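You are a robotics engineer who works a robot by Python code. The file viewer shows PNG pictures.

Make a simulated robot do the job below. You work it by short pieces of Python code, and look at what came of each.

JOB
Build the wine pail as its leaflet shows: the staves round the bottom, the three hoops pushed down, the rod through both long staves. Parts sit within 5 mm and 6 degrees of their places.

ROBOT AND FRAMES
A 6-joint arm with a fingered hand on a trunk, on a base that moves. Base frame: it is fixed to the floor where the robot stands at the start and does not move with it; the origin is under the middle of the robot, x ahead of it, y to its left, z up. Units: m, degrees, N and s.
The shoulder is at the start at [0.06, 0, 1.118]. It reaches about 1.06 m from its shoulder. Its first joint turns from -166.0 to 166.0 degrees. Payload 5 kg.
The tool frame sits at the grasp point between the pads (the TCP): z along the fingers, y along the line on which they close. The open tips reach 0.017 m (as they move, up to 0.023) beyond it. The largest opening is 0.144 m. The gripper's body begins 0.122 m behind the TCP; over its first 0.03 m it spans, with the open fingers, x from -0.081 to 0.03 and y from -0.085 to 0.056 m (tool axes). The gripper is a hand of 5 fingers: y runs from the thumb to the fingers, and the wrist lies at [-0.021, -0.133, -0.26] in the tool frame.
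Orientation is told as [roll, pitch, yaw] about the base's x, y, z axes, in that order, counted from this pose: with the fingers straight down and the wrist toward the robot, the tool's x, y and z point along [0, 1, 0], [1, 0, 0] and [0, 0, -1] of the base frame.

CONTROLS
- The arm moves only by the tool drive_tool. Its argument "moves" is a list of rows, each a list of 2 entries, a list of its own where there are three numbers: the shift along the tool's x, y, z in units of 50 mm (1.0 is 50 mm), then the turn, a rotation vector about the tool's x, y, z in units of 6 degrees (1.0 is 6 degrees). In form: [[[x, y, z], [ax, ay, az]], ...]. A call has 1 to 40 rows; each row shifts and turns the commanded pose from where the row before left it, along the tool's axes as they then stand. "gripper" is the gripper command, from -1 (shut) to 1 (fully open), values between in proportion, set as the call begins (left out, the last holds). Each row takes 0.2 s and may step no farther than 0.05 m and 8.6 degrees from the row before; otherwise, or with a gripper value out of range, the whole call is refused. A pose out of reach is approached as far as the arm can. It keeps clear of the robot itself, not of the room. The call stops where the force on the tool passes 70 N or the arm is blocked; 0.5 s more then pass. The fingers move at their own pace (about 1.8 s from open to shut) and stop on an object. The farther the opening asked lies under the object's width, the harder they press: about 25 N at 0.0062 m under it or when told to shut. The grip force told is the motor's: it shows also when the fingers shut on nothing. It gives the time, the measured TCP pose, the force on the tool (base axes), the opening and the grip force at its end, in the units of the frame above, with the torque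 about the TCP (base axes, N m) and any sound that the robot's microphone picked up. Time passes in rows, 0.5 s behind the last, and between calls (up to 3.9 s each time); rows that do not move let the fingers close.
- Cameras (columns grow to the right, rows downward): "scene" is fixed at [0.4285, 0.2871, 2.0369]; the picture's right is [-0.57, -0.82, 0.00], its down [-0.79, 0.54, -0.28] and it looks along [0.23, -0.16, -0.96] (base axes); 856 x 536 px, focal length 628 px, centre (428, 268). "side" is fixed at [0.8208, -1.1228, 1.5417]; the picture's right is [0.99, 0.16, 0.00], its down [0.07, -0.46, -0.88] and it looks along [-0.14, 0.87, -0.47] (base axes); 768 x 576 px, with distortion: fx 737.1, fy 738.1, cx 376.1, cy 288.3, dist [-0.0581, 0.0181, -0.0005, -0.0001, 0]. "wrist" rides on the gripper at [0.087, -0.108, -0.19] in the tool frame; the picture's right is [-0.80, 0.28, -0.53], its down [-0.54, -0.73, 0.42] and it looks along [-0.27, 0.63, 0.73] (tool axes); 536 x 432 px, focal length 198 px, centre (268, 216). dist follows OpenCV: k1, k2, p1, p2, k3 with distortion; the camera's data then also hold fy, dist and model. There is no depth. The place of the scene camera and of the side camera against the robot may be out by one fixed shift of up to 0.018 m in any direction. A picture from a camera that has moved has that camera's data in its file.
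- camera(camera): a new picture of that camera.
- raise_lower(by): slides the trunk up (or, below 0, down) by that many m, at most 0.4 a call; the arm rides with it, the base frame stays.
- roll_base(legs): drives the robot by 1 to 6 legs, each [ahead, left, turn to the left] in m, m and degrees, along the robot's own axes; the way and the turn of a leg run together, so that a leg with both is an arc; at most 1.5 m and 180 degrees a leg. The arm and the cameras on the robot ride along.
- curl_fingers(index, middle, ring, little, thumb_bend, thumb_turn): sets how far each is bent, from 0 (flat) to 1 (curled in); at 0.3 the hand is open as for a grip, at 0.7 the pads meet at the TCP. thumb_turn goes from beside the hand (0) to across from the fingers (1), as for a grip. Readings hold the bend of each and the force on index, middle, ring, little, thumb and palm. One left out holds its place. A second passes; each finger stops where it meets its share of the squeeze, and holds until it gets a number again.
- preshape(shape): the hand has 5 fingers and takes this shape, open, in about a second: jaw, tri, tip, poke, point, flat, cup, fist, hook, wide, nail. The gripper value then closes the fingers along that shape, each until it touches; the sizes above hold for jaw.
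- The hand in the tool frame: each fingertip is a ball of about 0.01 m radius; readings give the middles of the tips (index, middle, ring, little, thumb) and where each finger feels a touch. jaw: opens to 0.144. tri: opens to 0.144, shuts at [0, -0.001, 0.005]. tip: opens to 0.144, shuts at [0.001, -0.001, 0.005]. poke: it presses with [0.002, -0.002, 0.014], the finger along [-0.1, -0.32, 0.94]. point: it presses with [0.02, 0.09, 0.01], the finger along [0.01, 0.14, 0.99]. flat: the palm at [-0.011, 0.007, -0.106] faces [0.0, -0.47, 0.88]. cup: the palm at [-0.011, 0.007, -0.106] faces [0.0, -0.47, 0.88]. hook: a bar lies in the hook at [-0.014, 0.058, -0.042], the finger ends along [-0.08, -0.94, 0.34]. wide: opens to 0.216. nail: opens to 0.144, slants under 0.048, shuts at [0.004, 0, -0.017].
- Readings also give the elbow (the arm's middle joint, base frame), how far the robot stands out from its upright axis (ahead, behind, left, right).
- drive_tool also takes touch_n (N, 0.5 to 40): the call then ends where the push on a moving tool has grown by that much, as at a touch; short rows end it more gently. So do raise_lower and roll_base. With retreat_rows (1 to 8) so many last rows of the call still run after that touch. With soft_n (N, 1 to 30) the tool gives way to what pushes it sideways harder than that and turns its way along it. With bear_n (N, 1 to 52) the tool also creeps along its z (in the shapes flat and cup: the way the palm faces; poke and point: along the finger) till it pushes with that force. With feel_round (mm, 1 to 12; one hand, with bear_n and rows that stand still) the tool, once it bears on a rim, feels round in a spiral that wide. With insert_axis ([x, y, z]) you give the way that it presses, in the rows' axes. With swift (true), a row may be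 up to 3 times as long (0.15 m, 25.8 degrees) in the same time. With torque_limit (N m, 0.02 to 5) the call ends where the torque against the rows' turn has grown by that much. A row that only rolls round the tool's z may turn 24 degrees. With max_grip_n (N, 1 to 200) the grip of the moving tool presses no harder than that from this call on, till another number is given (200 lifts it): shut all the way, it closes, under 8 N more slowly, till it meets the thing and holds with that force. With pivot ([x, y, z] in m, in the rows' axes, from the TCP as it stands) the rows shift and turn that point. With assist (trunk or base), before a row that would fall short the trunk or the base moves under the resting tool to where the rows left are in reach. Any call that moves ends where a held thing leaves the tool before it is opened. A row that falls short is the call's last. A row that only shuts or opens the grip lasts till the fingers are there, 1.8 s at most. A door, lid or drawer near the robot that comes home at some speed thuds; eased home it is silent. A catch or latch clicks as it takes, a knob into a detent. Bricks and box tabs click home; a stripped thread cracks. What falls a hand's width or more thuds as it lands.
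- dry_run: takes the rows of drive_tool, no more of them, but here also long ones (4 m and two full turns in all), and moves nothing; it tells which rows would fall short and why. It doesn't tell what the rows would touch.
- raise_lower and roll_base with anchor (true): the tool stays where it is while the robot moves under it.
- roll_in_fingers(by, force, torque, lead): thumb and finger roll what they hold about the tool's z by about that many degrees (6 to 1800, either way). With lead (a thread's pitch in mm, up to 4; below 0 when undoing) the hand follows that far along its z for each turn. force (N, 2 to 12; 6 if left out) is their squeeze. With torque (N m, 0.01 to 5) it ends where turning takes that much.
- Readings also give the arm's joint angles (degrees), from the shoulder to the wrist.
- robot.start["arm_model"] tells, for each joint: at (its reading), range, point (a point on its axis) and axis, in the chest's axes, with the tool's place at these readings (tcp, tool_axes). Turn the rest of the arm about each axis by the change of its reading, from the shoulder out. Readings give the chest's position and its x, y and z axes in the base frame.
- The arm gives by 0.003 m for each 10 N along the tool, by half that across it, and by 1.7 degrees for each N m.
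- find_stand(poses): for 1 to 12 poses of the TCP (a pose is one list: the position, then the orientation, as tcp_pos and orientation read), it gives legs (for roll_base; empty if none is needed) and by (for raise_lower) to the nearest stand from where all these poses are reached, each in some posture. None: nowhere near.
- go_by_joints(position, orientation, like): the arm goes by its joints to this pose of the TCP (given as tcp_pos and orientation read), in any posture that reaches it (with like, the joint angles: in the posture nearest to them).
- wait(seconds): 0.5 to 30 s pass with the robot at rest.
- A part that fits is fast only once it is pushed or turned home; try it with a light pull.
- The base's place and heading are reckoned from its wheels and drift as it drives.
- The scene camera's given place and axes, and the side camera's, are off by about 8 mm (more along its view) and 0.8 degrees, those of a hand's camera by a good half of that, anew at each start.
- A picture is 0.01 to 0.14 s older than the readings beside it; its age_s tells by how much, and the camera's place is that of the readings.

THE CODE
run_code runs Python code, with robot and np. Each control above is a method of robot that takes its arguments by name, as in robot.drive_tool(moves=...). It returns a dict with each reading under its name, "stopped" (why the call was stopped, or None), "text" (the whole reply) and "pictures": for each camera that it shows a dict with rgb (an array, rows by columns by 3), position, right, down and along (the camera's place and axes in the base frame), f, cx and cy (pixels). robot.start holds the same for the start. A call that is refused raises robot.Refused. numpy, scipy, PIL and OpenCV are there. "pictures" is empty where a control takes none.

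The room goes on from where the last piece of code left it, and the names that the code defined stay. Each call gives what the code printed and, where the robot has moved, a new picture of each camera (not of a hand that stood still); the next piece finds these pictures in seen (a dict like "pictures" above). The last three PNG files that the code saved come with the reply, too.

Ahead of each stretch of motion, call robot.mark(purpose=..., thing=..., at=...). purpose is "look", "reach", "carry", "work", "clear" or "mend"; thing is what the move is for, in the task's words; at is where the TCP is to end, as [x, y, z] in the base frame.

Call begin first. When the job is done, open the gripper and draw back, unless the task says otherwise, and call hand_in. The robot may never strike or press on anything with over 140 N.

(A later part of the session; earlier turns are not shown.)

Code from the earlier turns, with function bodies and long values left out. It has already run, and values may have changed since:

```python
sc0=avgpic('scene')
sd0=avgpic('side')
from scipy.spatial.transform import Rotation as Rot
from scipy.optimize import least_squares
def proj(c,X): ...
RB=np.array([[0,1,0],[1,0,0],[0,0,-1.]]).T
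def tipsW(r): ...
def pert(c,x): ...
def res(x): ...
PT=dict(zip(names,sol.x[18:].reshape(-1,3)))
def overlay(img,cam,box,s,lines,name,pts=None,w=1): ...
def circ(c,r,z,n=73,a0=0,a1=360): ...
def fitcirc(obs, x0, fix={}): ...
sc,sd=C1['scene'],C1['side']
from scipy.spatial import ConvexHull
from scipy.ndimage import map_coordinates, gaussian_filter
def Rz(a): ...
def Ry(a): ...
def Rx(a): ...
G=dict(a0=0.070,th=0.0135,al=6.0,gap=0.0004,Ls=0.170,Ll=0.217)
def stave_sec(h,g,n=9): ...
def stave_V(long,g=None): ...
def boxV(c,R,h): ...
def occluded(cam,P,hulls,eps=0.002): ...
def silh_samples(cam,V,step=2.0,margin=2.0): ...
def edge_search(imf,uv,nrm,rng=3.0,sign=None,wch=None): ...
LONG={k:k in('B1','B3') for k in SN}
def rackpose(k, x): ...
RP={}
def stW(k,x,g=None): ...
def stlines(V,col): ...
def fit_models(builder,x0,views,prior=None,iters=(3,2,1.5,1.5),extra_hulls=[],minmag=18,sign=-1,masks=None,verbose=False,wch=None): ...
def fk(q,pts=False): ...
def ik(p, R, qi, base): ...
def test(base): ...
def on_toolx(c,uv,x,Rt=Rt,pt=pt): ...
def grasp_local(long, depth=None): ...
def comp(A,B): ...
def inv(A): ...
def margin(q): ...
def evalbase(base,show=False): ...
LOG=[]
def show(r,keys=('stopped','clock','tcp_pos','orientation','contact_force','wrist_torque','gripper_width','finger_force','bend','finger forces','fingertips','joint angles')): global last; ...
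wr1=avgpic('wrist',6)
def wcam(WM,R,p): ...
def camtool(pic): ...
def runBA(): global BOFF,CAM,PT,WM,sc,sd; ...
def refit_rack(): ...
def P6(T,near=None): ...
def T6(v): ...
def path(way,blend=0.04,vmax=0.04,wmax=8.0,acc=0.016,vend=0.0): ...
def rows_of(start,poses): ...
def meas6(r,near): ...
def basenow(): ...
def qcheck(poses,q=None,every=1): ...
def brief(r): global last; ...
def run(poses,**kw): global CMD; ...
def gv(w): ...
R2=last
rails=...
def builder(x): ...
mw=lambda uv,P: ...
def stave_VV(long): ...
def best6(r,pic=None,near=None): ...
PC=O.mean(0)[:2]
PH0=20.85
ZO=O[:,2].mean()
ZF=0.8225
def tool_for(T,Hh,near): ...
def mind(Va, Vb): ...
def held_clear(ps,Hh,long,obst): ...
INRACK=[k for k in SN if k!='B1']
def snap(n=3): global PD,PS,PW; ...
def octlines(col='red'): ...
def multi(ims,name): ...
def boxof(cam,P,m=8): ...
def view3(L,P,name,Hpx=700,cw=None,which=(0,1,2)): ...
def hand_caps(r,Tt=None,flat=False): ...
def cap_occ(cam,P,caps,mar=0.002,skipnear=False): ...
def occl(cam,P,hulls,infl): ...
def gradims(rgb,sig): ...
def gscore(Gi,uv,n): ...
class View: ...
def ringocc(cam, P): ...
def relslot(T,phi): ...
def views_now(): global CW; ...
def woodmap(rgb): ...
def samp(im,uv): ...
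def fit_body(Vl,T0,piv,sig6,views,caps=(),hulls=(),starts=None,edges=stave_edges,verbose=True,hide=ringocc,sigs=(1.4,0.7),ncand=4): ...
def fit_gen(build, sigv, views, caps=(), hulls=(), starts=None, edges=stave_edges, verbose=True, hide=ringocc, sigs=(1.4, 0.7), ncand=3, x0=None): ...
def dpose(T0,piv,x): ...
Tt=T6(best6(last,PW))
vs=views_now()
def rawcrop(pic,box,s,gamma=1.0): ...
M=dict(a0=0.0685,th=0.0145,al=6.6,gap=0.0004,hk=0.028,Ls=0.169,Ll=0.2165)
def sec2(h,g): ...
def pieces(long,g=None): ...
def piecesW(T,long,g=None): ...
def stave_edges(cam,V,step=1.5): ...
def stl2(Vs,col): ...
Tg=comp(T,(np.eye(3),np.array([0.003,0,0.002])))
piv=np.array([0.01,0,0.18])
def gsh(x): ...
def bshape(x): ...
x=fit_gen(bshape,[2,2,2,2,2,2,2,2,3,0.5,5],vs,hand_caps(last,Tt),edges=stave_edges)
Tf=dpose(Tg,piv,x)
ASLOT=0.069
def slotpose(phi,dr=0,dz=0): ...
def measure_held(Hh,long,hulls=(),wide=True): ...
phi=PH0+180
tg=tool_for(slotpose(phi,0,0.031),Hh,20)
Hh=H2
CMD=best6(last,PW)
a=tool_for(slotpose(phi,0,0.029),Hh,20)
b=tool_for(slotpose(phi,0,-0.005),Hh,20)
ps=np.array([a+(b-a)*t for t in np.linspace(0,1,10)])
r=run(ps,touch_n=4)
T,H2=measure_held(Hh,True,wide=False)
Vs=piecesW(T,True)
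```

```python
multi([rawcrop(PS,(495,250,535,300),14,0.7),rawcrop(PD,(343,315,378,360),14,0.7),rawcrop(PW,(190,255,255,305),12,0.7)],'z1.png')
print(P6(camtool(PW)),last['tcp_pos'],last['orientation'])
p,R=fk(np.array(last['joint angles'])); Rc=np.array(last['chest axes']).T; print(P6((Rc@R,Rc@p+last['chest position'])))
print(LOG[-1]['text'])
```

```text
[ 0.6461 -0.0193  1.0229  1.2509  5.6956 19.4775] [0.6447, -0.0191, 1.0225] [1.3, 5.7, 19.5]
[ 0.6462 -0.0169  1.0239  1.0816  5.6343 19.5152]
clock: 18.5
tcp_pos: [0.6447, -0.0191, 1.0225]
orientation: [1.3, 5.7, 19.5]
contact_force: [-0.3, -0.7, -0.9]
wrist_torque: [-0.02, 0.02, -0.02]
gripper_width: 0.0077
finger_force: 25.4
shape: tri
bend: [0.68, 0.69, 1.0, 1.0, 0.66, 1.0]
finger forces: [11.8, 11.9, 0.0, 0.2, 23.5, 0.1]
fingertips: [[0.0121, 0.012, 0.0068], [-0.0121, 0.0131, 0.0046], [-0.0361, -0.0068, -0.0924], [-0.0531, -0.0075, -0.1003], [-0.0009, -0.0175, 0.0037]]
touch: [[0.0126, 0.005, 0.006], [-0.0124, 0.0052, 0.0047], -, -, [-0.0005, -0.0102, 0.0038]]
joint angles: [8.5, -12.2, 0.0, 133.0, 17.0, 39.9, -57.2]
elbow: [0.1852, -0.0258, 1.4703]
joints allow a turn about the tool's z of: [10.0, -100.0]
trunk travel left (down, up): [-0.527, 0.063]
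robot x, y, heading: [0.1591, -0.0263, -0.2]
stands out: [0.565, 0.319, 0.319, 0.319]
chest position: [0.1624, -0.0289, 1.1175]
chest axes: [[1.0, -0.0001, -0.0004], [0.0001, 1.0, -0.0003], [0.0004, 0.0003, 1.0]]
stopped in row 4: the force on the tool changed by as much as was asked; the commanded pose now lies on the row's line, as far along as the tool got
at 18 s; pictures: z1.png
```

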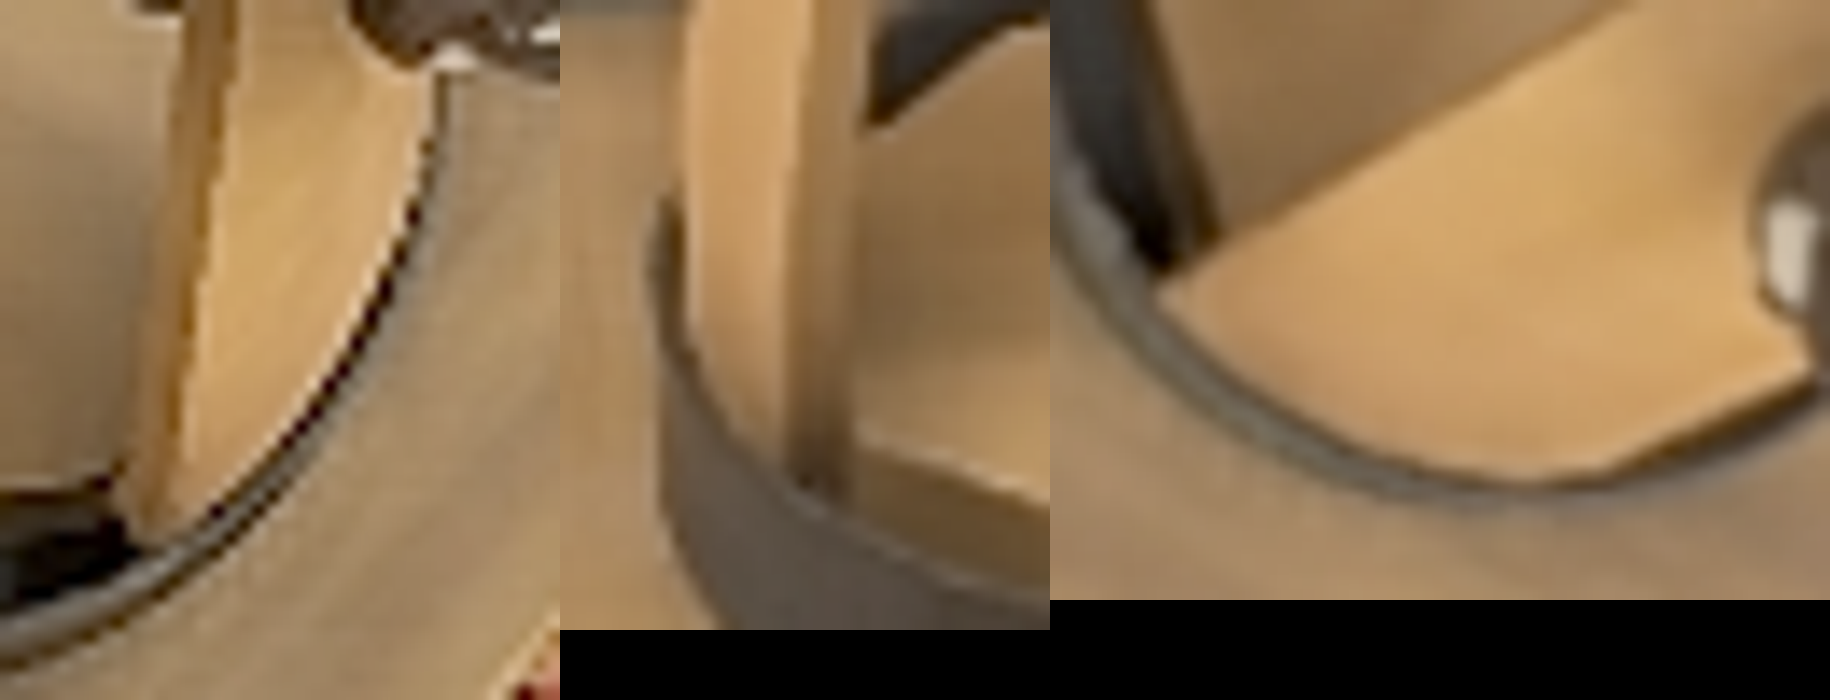

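View /workdir/runs/start0/z1.png

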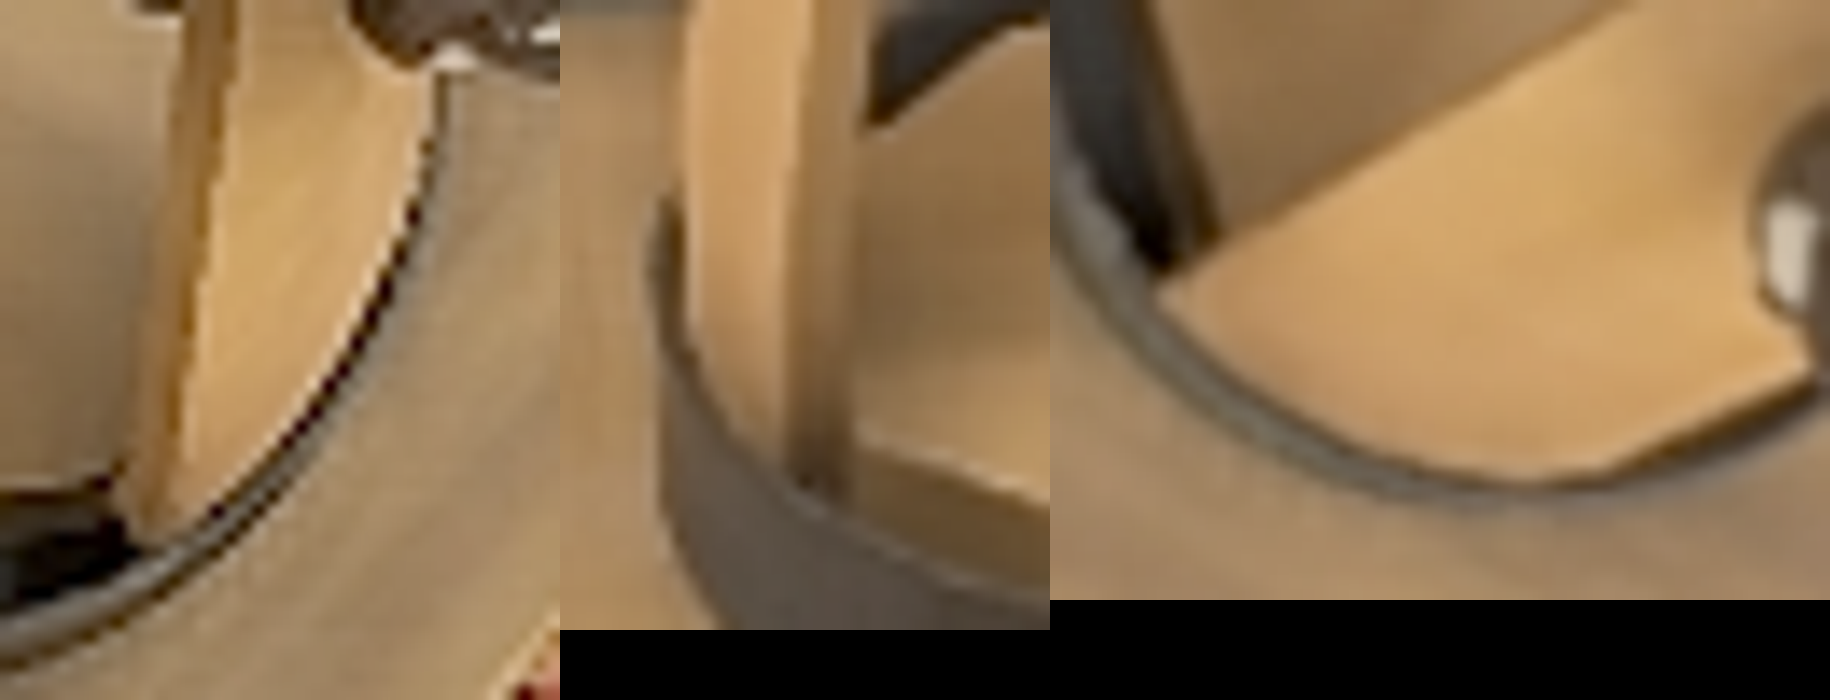

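```python
MATP=[PT['mat'+k] for k in 'ABCDEFG']
def octV(z=None,pc=None,ph=None,rc=0.0728):
    pc=PC if pc is None else pc; ph=PH0 if ph is None else ph
    a=np.radians(ph-22.5+45*np.arange(8)); return np.c_[pc[0]+rc*np.cos(a),pc[1]+rc*np.sin(a),np.full(8,ZO if z is None else z)]
def polyedges(P,closed,sign,step=0.004,m=0.005):
    pts=[];out=[]
    for a,b in zip(P,list(P[1:])+([P[0]] if closed else [])):
        L=np.linalg.norm(b-a); t=(b-a)/L
        for s in np.arange(m,L-m,step): pts.append(a+t*s); out.append(sign*np.cross(t,[0,0,1]))
    return np.array(pts),np.array(out)
def world_hulls(skip=()):
    H=[]
    for k in INRACK:
        H.append(ConvexHull(stW(k,RP[k])).equations)
    for k,(T_,lg) in PLACED.items():
        H+=[ConvexHull(V).equations for V in piecesW(T_,lg)]
    return H+rails
PLACED={}
def find_edges(cam,rgb,P,Nw,wch,rng,minmag,caps,hulls):
    uv=proj(cam,P); z=(P-cam['t'])@cam['R'][2]
    tw=np.cross([0,0,1],Nw); tg=proj(cam,P+tw*0.001)-uv; tg/=np.linalg.norm(tg,axis=1)[:,None]; n=np.c_[tg[:,1],-tg[:,0]]
    n*=np.sign(((proj(cam,P+Nw*0.001)-uv)*n).sum(1))[:,None]
    ok=(z>0.05)&(uv[:,0]>5)&(uv[:,1]>5)&(uv[:,0]<rgb.shape[1]-5)&(uv[:,1]<rgb.shape[0]-5)
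    ok&=~cap_occ(cam,P,caps,0.005)&~occl(cam,P,hulls,0.003)
    if not ok.any(): return P[ok],uv[ok],n[ok]
    off,mag=edge_search(rgb.astype(float),uv[ok],n[ok],rng,-1,wch); g=mag>minmag
    return P[ok][g],(uv[ok]+off[:,None]*n[ok])[g],n[ok][g]
def refine_cam(cam,rgb,caps,hulls,sig=(0.004,0.0012),useoct=True,verbose=True):
    x=np.zeros(6); Pm,Nm=polyedges(MATP,False,-1,0.008); Po,No=polyedges(list(octV()),True,1,0.002)
    for rng in(3,1.5):
        c=pert(cam,x); D=[find_edges(c,rgb,Pm,Nm,[-0.3,0.2,1],rng,14,caps,hulls)+(0.5,)]
        if useoct: D.append(find_edges(c,rgb,Po,No,[1,0,0],rng,25,caps,hulls)+(0.3,))
        def f(x):
            c=pert(cam,x); return np.r_[np.concatenate([((proj(c,P)-u)*n).sum(1)/s/2 for P,u,n,s in D if len(P)]),x[:3]/sig[0],x[3:]/sig[1]]
        s=least_squares(f,x,loss='soft_l1',x_scale=0.001); x=s.x
    c=pert(cam,x)
    if verbose: print('cam',np.degrees(x[:3]).round(2),(x[3:]*1000).round(1),[(len(P),round(float(np.median(((proj(c,P)-u)*n).sum(1))),2),round(float(np.median(abs(((proj(c,P)-u)*n).sum(1)))),2)) for P,u,n,s in D if len(P)])
    return c
caps=hand_caps(last,T6(best6(last,PW))); HH=world_hulls()+[ConvexHull(V).equations for V in piecesW(T,True)]
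cw2=refine_cam(wcam(WM,*camtool(PW)),PW['rgb'],caps,HH)
H0=world_hulls()
sc2_=refine_cam(sc,sc0['rgb'],[],H0,(0.001,0.001)); sd2_=refine_cam(sd,sd0['rgb'],[],H0,(0.001,0.001))
for a,b in((sc,sc2_),(sd,sd2_),(CW,cw2)): print(proj(b,np.r_[PC,ZO])-proj(a,np.r_[PC,ZO]))
overlay(PW['rgb'],cw2,(0,80,380,400),4,octlines()+[(MATP,'red')],'z1.png')
```

```text
cam [0.09 0.08 0.07] [-0.3  0.5 -1. ] [(106, -0.36, 0.38), (90, -0.1, 0.15)]
cam [-0.01  0.    0.02] [ 0.5 -0.5 -1.5] [(187, -0.05, 0.27), (184, -0.0, 0.12)]
cam [0.03 0.03 0.08] [ 0.5  1.6 -0.7] [(191, -0.06, 0.18), (184, -0.05, 0.08)]
[[0.0555 0.2093]]
[[-0.1463 -0.2172]]
[[ 0.6824 -0.3819]]
at 18 s; pictures: z1.png
```

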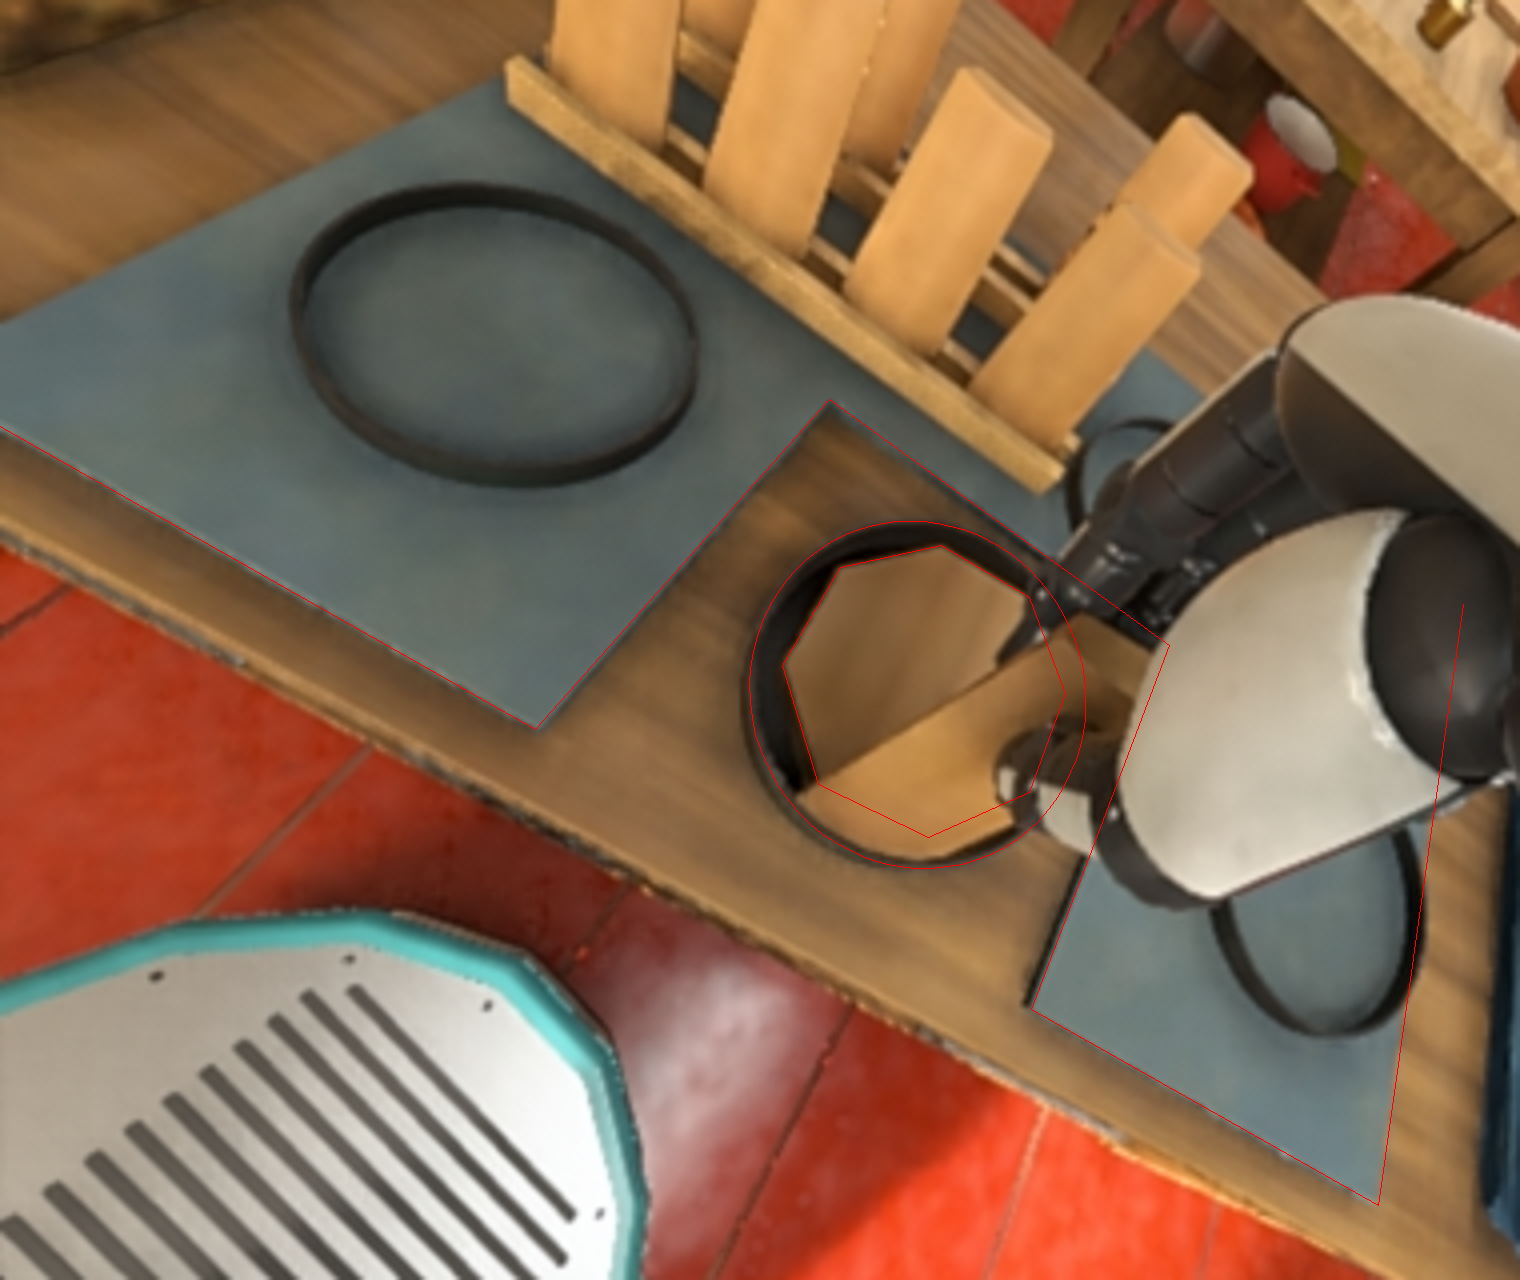

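```python
sc,sd=sc2_,sd2_
def views_now(extra=()):
    global CW
    c0=wcam(WM,*camtool(PW)); caps=hand_caps(last,T6(best6(last,PW)))
    CW=refine_cam(c0,PW['rgb'],caps,world_hulls()+list(extra)); return [View(PS,sc),View(PD,sd),View(PW,CW)]
def measure_held(Hh,long,wide=True):
    Tt=T6(best6(last,PW)); T0=comp(Tt,Hh); piv=inv(Hh)[1]
    vs=views_now([ConvexHull(V).equations for V in piecesW(T0,long)])
    st=[np.array([0,0,0,a,b,0.]) for a in np.arange(-5,5.1,0.7) for b in np.arange(-3,3.1,0.5)] if wide else [np.array([0,0,0,a,b,0.]) for a in(-0.6,0,0.6) for b in(-0.5,0,0.5)]
    x=fit_gen(lambda x:piecesW(dpose(T0,piv,x),long),[1.5,1.5,1.5,3,2,2] if wide else [1,1,1,1,1,1],vs,hand_caps(last,Tt),world_hulls(),st,edges=stave_edges)
    T=dpose(T0,piv,x); return T,comp(inv(Tt),T)
T,H2=measure_held(Hh,True,False); print(relslot(T,phi))
# radial colour profiles over the ring
def radprof(cam,rgb,ang,z,rs):
    out=0
    for da in np.arange(-8,8.1,1):
        a=np.radians(ang+da); P=np.c_[PC[0]+rs*np.cos(a),PC[1]+rs*np.sin(a),np.full(len(rs),z)]; uv=proj(cam,P)
        out=out+np.stack([map_coordinates(rgb[...,c].astype(float),[uv[:,1]-0.5,uv[:,0]-0.5],order=1) for c in range(3)],-1)/17
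    return out
rs=np.arange(0.078,0.0921,0.001); print((rs*1000).round().astype(int))
for ang in(190,201,212): print('w',ang,radprof(CW,PW['rgb'],ang,0.8483,rs)[:,0].round().astype(int)); 
for ang in(0,45,90,135,180,225,270,315): print('s',ang,radprof(sc,sc0['rgb'],ang,0.8483,rs)[:,2].round().astype(int))
Vs=piecesW(T,True); view3(stl2(Vs,'blue')+octlines(),Vs[0],'z2.png',500,CW)
```

```text
cam [0.09 0.08 0.07] [-0.3  0.5 -1. ] [(106, -0.36, 0.38), (90, -0.1, 0.15)]
fit [ 1.16  1.34 -0.26 -0.36 -0.03 -0.09] [-479.6, -479.6, -479.6] -553.8 [7, 23, 7, 89, 198, 146]
[ 0.61  1.06 23.44  0.03 -0.08 -0.21]
[78 79 80 81 82 83 84 85 86 87 88 89 90 91 92]
w 190 [156 153 149 143 130 108  84  72  73  78  78  80  88 103 116]
w 201 [164 161 157 148 130 102  78  70  73  76  78  88 104 118 126]
w 212 [168 167 164 155 133 102  78  74  79  83  91 104 116 124 129]
s 0 [21 20 20 19 18 19 24 36 47 55 60 63 59 54 51]
s 45 [26 24 22 21 24 28 31 37 48 51 40 30 26 26 28]
s 90 [ 4  2  2  2  1  6 25 48 65 64 42 19 11 13 21]
s 135 [20 25 29 29 27 24 26 44 66 66 44 28 23 18 11]
s 180 [53 53 53 53 53 45 37 50 68 61 39 31 44 58 64]
s 225 [17 17 20 20 14 11 21 45 66 70 68 66 63 61 61]
s 270 [ 9  7  7  6  4  3 10 35 59 71 77 77 72 68 67]
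s 315 [ 9  9  9  9  8  7 10 24 44 61 75 83 78 71 68]
at 18 s; pictures: z2.png
```

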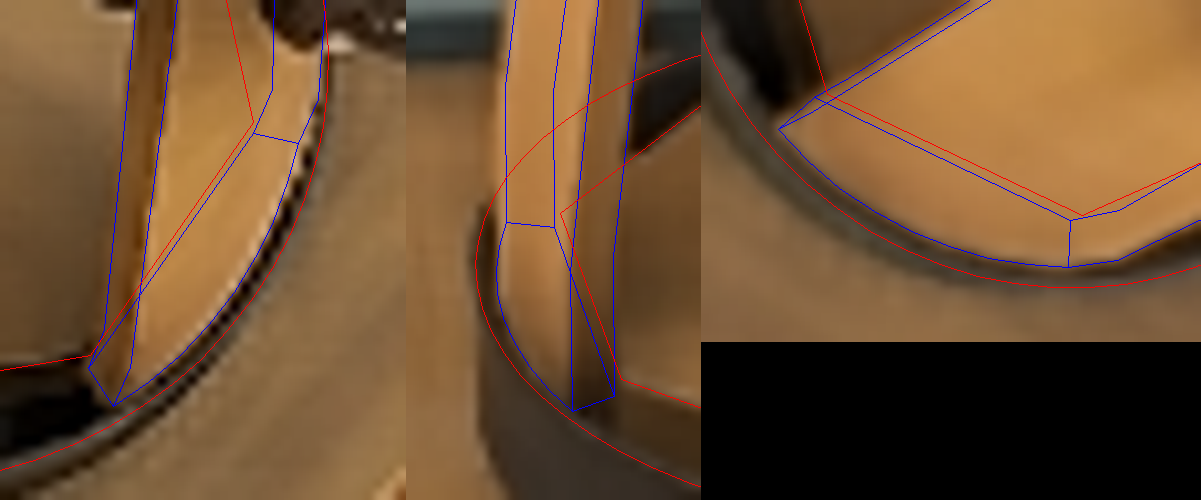

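```python
Hh=H2; CMD=best6(last,PW)
a=tool_for(slotpose(phi,0,0.0225),Hh,20); b=tool_for(slotpose(phi,0,-0.005),Hh,20)
print(a-CMD)
ps=np.array([a+(b-a)*t for t in np.linspace(0,1,11)])
r=run(ps,touch_n=12); print(r['fingertips'])
snap(); T,H2=measure_held(Hh,True,wide=False); print(relslot(T,phi))
Vs=piecesW(T,True); view3(stl2(Vs,'blue')+octlines(),np.r_[Vs[0],Vs[1]],'z2.png',600,CW)
```

```text
[-0.     -0.001  -0.001  -0.0352  0.0759  0.209 ]
t 21.5 stop stopped in row 11: the force on the tool changed by as much as was asked; the commanded pose now lies on the row's line, as far along as the tool got | tcp [0.6475, -0.0195, 1.0019] [1.3, 5.7, 19.5] | F [0.4, 0.2, 1.2] T [-0.03, 0.01, -0.01] | w 0.0077 grip 25.2 [12.1, 12.1, 0.0, 0.1, 23.9, 0.1] | q [8.6, -10.1, 0.0, 134.3, 20.5, 36.5, -59.4]
   touch : [[0.0126, 0.0052, 0.006], [-0.0121, 0.0046, 0.005], None, None, [-0.001, -0.0107, 0.0041]]
   joints allow a turn about the tool's z of : [0.0, -100.0]
   stopped in row 11 : the force on the tool changed by as much as was asked; the commanded pose now lies on the row's line, as far along as the tool got
[[0.0121, 0.012, 0.0068], [-0.0121, 0.0131, 0.0046], [-0.0361, -0.0068, -0.0924], [-0.0531, -0.0075, -0.1003], [-0.0009, -0.0175, 0.0037]]
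cam [ 0.14  0.1  -0.02] [-0.2  0.4 -1.1] [(105, -0.34, 0.37), (84, -0.11, 0.16)]
fit [-1.15  0.03 -0.12  0.17  0.3   0.33] [-505.0, -504.8, -504.8] -512.2 [3, 84, 214, 147]
[0.52 0.17 2.85 0.18 0.24 0.15]
at 21 s; pictures: scene, wrist, side, z2.png
```

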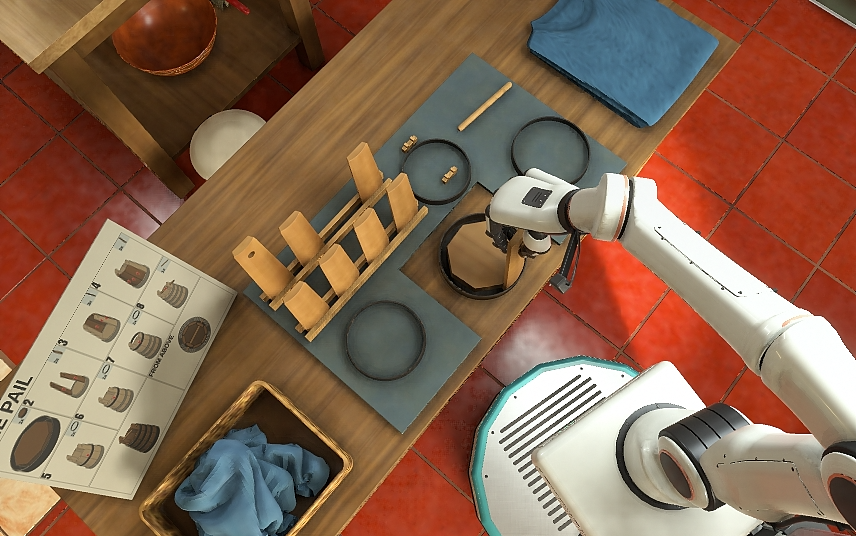

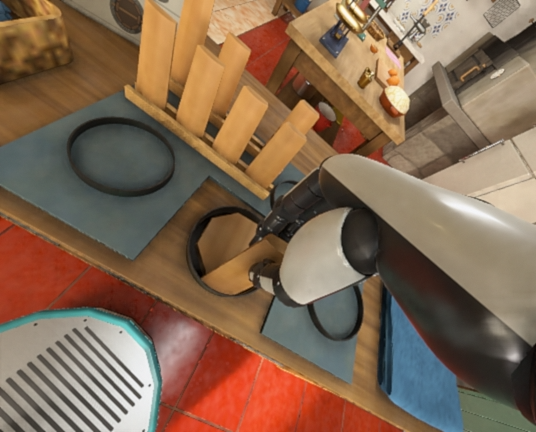

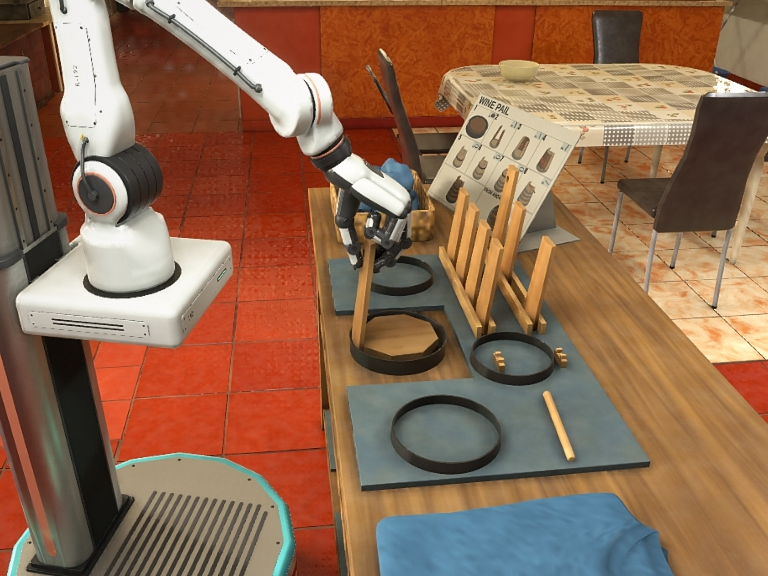

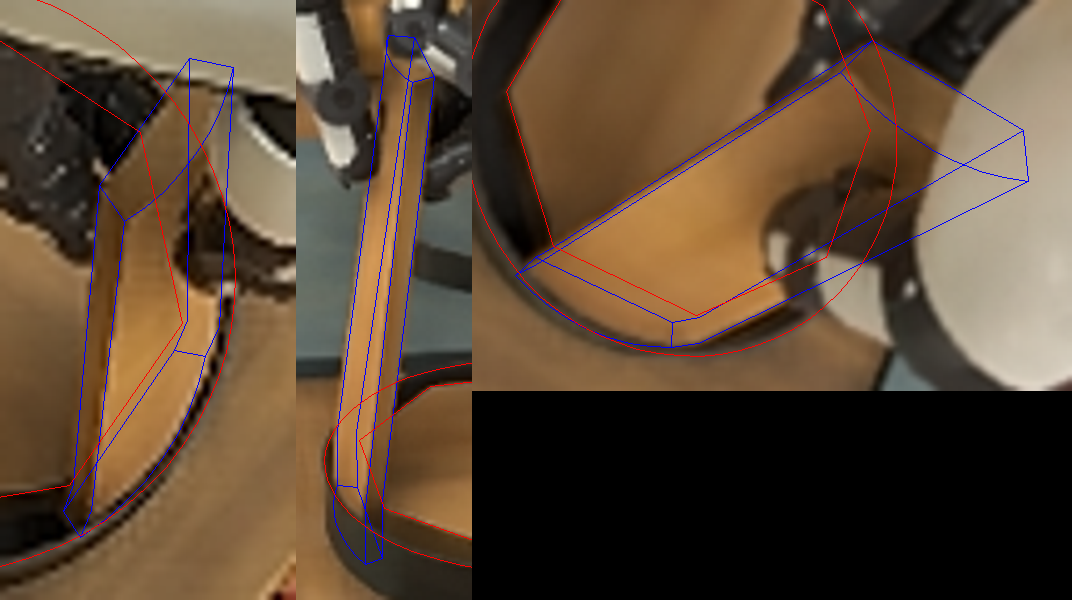

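```python
V8=octV()
Ls=[(np.r_[octV(z),octV(z)[:1]],c) for z,c in((ZO,'red'),(0.8253,'cyan'))]+[(circ(PC,0.085,0.8253),'cyan')]
c1=CAM['w1']
multi([overlay((255*(wr1['rgb']/255.)**0.55).astype(np.uint8),c1,(0,80,55,170),9,Ls,None),overlay((255*(sc0['rgb']/255.)**0.55).astype(np.uint8),sc,(435,208,532,305),9,Ls,None)],'z1.png')
```

```text
at 21 s; pictures: z1.png
```

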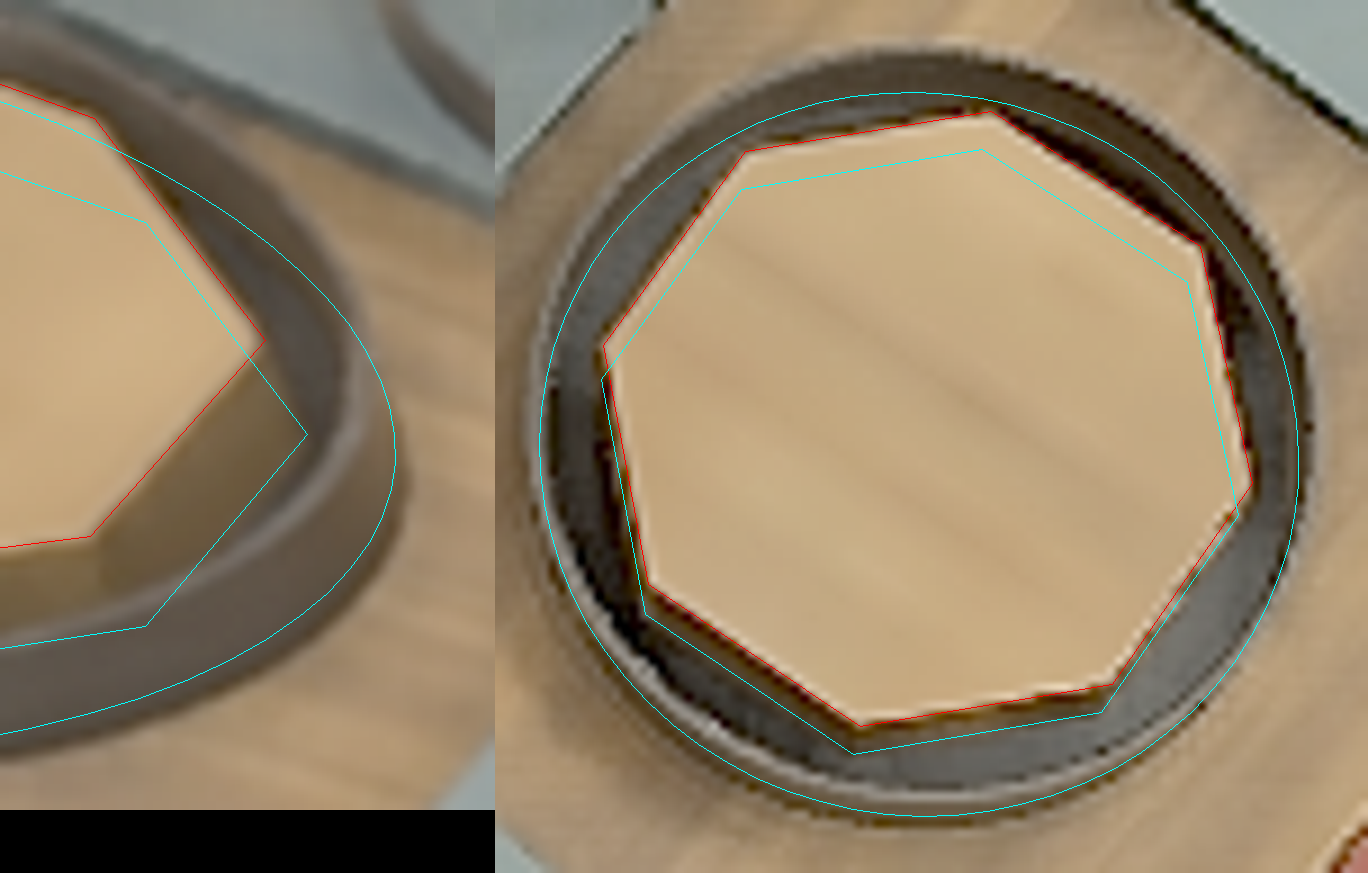

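```python
ZF=0.825; PLACED[round(phi)%360]=(T,True)
def topM(long): L=M['Ll'] if long else M['Ls']; return np.array([(L-M['hk'])*np.tan(np.radians(M['al'])),0,L])
def rackT(k):
    R,p=rackpose(k,RP[k]); L=G['Ll'] if LONG[k] else G['Ls']; top=p+R@np.array([L*np.tan(np.radians(G['al'])),0,L])
    return R,top-R@topM(LONG[k])
def grasp_local(long,depth=None,roll=0):
    d=depth if depth is not None else (0.035 if long else 0.011)
    t=topM(long); h=t[2]-d; p=np.array([(h-M['hk'])*np.tan(np.radians(M['al']))-M['th']/2+0.0025,0,h])
    return Ry(M['al'])@Rx(roll)@RB,p
print(rackT('B3'))
dd=comp(grasp_local(True),H2); print('in-hand vs nominal',Rot.from_matrix(dd[0]).as_euler('xyz',degrees=True),(dd[1]+(dd[0]-np.eye(3))@grasp_local(True)[1])*1000)
def along(v,dz): return P6(comp(T6(v),(np.eye(3),np.array([0,0,dz]))),v[5])
def hand_clear(ps,obst,r=None,start=None):
    caps=hand_caps(r or last); pts=[];rad=[]
    for a,b,q in caps:
        for t in np.linspace(0,1,max(2,int(np.linalg.norm(b-a)/0.006))): pts.append(a+t*(b-a)); rad.append(q)
    pts=np.array(pts); rad=np.array(rad); out=[]
    for a,b in zip(np.r_[[CMD if start is None else start],ps[:-1]],ps):
        m=1e9
        for t in(0.5,1):
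            R,p=T6(a+(b-a)*t); P=pts@R.T+p
            for e in obst: m=min(m,((P@e[:,:3].T+e[:,3]).max(1)-rad).min())
        out.append(m)
    return (np.array(out)*1000).round(0).astype(int)
CMD=best6(last,PW)
g=P6(comp(rackT('B3'),grasp_local(True)),16)
ps=path([CMD,along(CMD,-0.095),along(g,-0.10),g],blend=[0.035,0.04]); qcheck(ps)
ps=np.r_[[CMD,CMD],ps]
print(hand_clear(ps,world_hulls(),R2))
robot.mark(purpose='clear',thing='first long stave',at=list(along(CMD,-0.07)[:3]))
```

```text
(array([[ 0.9613, -0.2746,  0.0211],
       [ 0.2745,  0.9616,  0.006 ],
       [-0.022 ,  0.    ,  0.9998]]), array([0.8698, 0.3662, 0.8316]))
in-hand vs nominal [-1.041   1.2594  1.597 ] [-0.1235 -0.3677  3.7241]
q min [-31. -14.   0.  49. -27.  38. -59.] max [  9.  44.   0. 133.  19.  69.   5.] maxstep [ 5.  8.  0. 12.  5.  7.  8.] err 0.0
[ 6  6  9 15 15 32 46 48 71 81 82 84 63 43 40 41 19 15 12  9]
at 21 s; pictures: none, as the robot has not moved
```

```python
top=along(CMD,-0.07)
r=run(np.r_[[CMD,CMD],path([CMD,top],vend=0.015)],gripper=gv(0.05))
robot.mark(purpose='reach',thing='second long stave',at=list(g[:3]))
mid=np.r_[0.80,0.25,1.12,g[3:]]
ps=path([CMD,CMD+np.r_[0.02,0.03,0.025,0,0,0],along(g,-0.10),along(g,-0.02)],blend=[0.035,0.05]); print(hand_clear(ps,world_hulls(),R2))
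r=run(ps)
snap(); vs=views_now()
piv=np.array([0,0,0.02])
T0=slotpose(201-0.15)
x=fit_gen(lambda x:piecesW(dpose(T0,piv,x),True),[1.5,1.5,1,1.5,2,1.5],vs,hand_caps(last,T6(best6(last,PW))),[ConvexHull(stW(k,RP[k])).equations for k in INRACK],[np.array([0,0,0,0,b,0.]) for b in np.arange(-3,5,0.5)],edges=stave_edges)
T=dpose(T0,piv,x); print(relslot(T,phi)); PLACED[201]=(T,True)
Vs=piecesW(T,True); view3(stl2(Vs,'blue')+octlines(),np.r_[Vs[0],Vs[1]],'z2.png',600,CW,(0,1))
Vs=piecesW(rackT('B3'),True); view3(stl2(Vs,'blue'),np.r_[Vs[0],Vs[1]],'z3.png',600,CW)
```

```text
t 24.4 stop None | tcp [0.6538, -0.0177, 1.0709] [1.2, 5.7, 19.5] | F [0.4, -0.7, -0.4] T [0.03, 0.0, 0.02] | w 0.0489 grip 0.1 [0.1, 0.0, 0.0, 0.0, 0.1, 0.0] | q [8.5, -14.2, 0.0, 127.6, 10.6, 47.8, -54.2]
   joints allow a turn about the tool's z of : [240.0, -100.0]
  meas-cmd [-0.8  1.1 -0.8 -0.1 -0.  -0. ]
[22 31 41 46 63 80 81 83 71 50 40 40 33 15 15 15]
t 28.6 stop None | tcp [0.8855, 0.374, 1.0294] [-0.5, 8.2, 15.9] | F [0.5, 0.0, 0.0] T [0.03, -0.04, 0.02] | w 0.0489 grip 0.1 [0.0, 0.0, 0.1, 0.0, 0.0, 0.1] | q [-31.7, 42.7, 0.0, 58.9, -26.0, 59.5, 4.0]
   joints allow a turn about the tool's z of : [50.0, -60.0]
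  meas-cmd [-3.6  2.3 -2.1 -0.5  0.2 -0. ]
cam [ 0.03  0.11 -0.11] [-0.4  0.3 -0.2] [(15, -0.07, 0.16)]
fit [ 0.45 -0.06 -0.4  -0.17  0.77  0.79] [-398.8, -398.7, -398.4] -451.4 [3, 67, 277]
[ 0.18 -0.12 -0.4  -0.17  0.77  0.79]
at 29 s; pictures: scene, wrist, side, z2.png, z3.png
```

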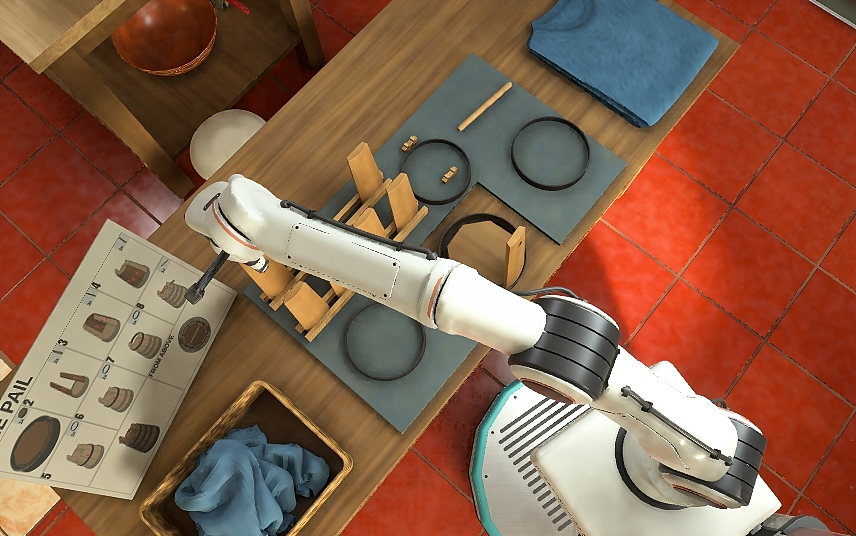

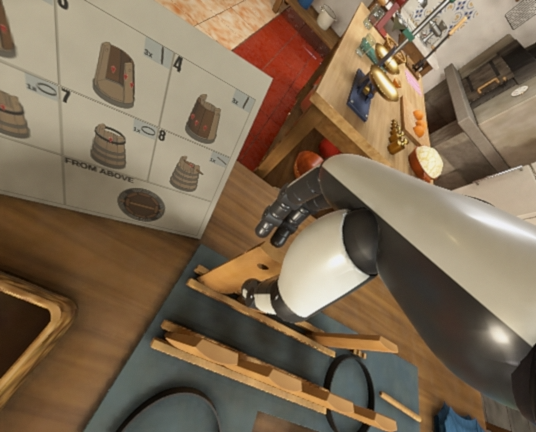

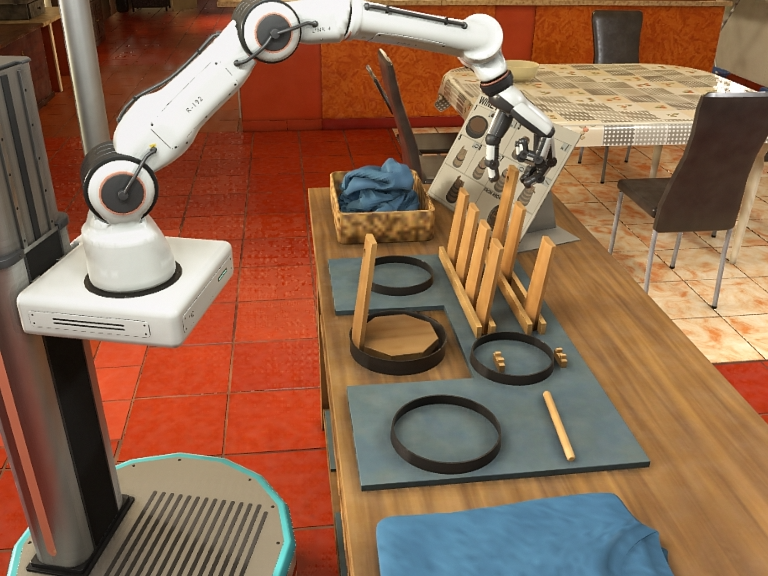

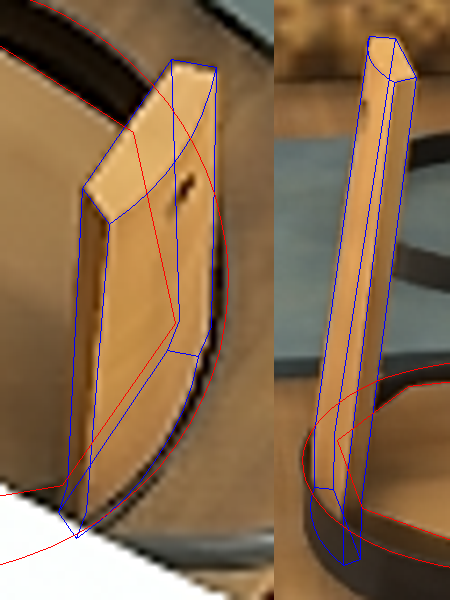

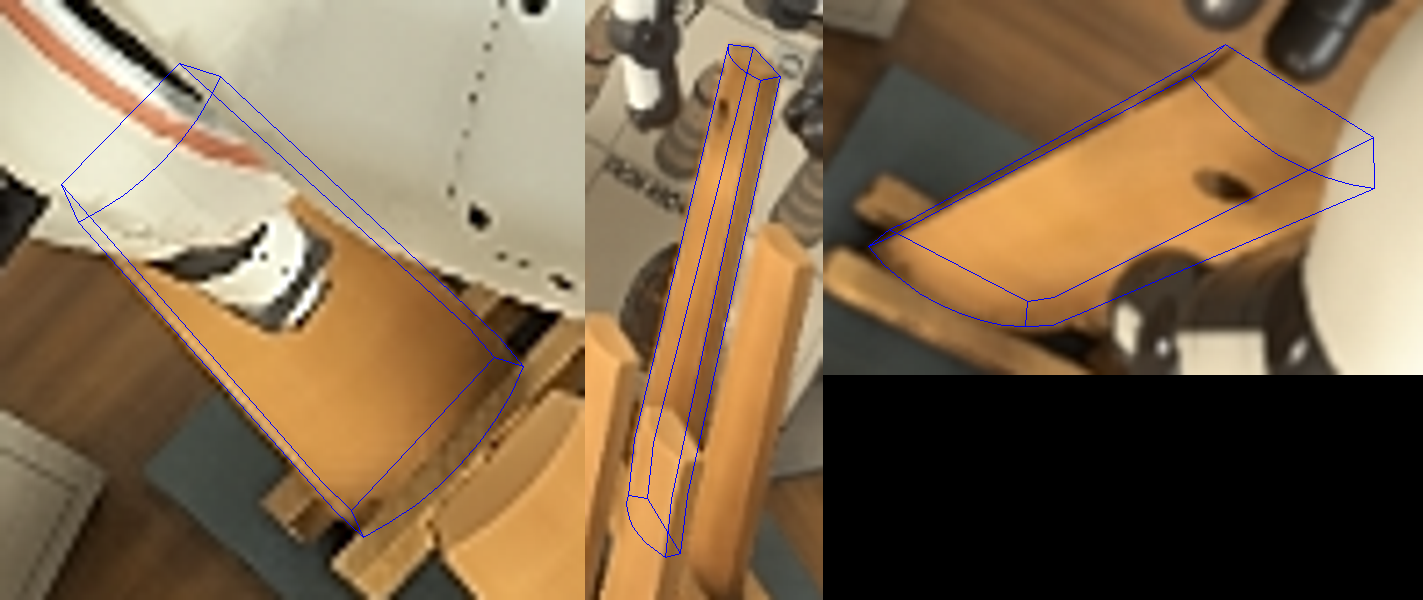

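```python
def rel_in_wrist(k):
    # pose of the racked stave as the wrist camera sees it, in reported coordinates
    c0=wcam(WM,*camtool(PW)); T0=rackT(k); Tt=T6(best6(last,PW)); piv=topM(LONG[k])
    oth=[ConvexHull(stW(j,RP[j])).equations for j in INRACK if j!=k]+rails
    st=[np.array([a,b,0,0,0,0.]) for a in np.arange(-3,3.1,1) for b in np.arange(-4,4.1,1)]
    x=fit_gen(lambda x:piecesW(dpose(T0,piv,x),LONG[k]),[2,2,0.7,0.4,0.4,0.4],[View(PW,c0)],hand_caps(last,Tt),oth,st,edges=stave_edges,hide=None,ncand=2)
    return dpose(T0,piv,x)
Tk=rel_in_wrist('B3'); CMD=P6(camtool(PW),16)
g=P6(comp(Tk,grasp_local(True)),16); print(g-CMD)
r=run(path([CMD,g],vmax=0.015,acc=0.012))
r=robot.drive_tool(moves=[[[0,0,0],[0,0,0]]],gripper=-1); brief(r); print(r['fingertips'])
INRACK.remove('B3'); HL=H2
phi=PH0; Hh=HL
hov=tool_for(slotpose(phi,0.0,0.036),Hh,-159)
up=-T6(CMD)[0][:,2]
w1=CMD+np.r_[up*0.04,0,0,0]
w2=CMD+np.r_[-0.025,-0.02,0.205,0,0,-5]
w3=np.r_[0.775,0.17,CMD[2]+0.205,0,7,-70]
w4=np.r_[hov[0]+0.005,hov[1]+0.015,hov[2]+0.10,hov[3],hov[4],-150]
ps=path([CMD,w1,w2,w3,w4,hov+np.r_[0,0,0.04,0,0,0],hov],blend=[0.02,0.05,0.1,0.08,0.03]); Q=qcheck(ps); print(Q[::3].round(0))
def obst_V(): return [stW(k,RP[k]) for k in INRACK]+[V for T_,lg in PLACED.values() for V in piecesW(T_,lg)]
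def held_clear(ps,Hh,long,obst,start=None):
    out=[]
    for a,b in zip(np.r_[[CMD if start is None else start],ps[:-1]],ps):
        m=1e9
        for t in(0.5,1):
            for V in piecesW(comp(T6(a+(b-a)*t),Hh),long): m=min([m]+[mind(V,W) for W in obst])
        out.append(m)
    return (np.array(out)*1000).round(0).astype(int)
print(held_clear(ps,Hh,True,obst_V())); print(hand_clear(ps,world_hulls()))
```

```text
fit [ 1.71 -5.23  0.25  0.05 -0.25 -0.52] [-168.1, -168.1] -160.8 [22, 118]
[ 0.0034 -0.0063 -0.0174  0.4774 -0.4813 -0.519 ]
t 29.7 stop None | tcp [0.8902, 0.3669, 1.0123] [0.1, 7.7, 15.5] | F [0.3, -0.7, 0.1] T [0.01, 0.01, 0.02] | w 0.0489 grip 0.0 [0.1, 0.0, 0.0, 0.1, 0.0, 0.1] | q [-30.9, 42.6, 0.0, 61.6, -24.8, 55.6, 5.6]
   joints allow a turn about the tool's z of : [50.0, -60.0]
  meas-cmd [ 0.6  0.3  0.4  0.1 -0.   0.1]
t 31.6 stop None | tcp [0.8902, 0.3671, 1.0126] [-0.1, 7.5, 15.5] | F [0.1, 0.3, 1.0] T [0.05, -0.03, -0.06] | w 0.0049 grip 24.8 [10.0, 5.0, 0.0, 0.1, 14.9, 0.0] | q [-31.0, 42.6, 0.0, 61.6, -24.9, 55.6, 5.6]
   mean force : [0.04, -0.09, 0.42]
   touch : [[0.0135, 0.0037, 0.0072], [-0.0112, 0.0033, 0.0048], None, None, [0.0005, -0.012, 0.0044]]
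   joints allow a turn about the tool's z of : [50.0, -60.0]
[[0.0132, 0.0097, 0.0072], [-0.0117, 0.011, 0.0048], [-0.0347, -0.0109, -0.0813], [-0.0511, -0.0105, -0.0899], [-0.0003, -0.0201, 0.0052]]
q min [-32.  22.   0.  45. -79.  57.  -1.] max [-10.  42.   0.  74. -25. 152. 124.] maxstep [ 2.  3.  0.  5.  9.  9. 11.] err 0.0
[[-31.  42.   0.  61. -25.  57.   5.]
 [-31.  39.   0.  52. -30.  72.   0.]
 [-32.  34.   0.  47. -40.  87.   5.]
 [-32.  27.   0.  58. -52.  93.  28.]
 [-32.  23.   0.  64. -62. 105.  44.]
 [-30.  22.   0.  66. -70. 119.  56.]
 [-26.  24.   0.  66. -75. 131.  67.]
 [-22.  27.   0.  64. -79. 143.  77.]
 [-16.  30.   0.  64. -78. 152.  89.]
 [-10.  32.   0.  71. -59. 138. 117.]]
[16 16 13 15 27 31 33 42 42 41 41 41 41 40 39 38 39 38 38 41 48 51 51 55 62 70 76 79 76 75]
[ 35  39  50  86 124 162 189 198 198 198 198 197 188 170 164 159 154 147 140 132 124 116 108 100  92  81  61  37  25  20]
at 32 s; pictures: scene, wrist, side
```

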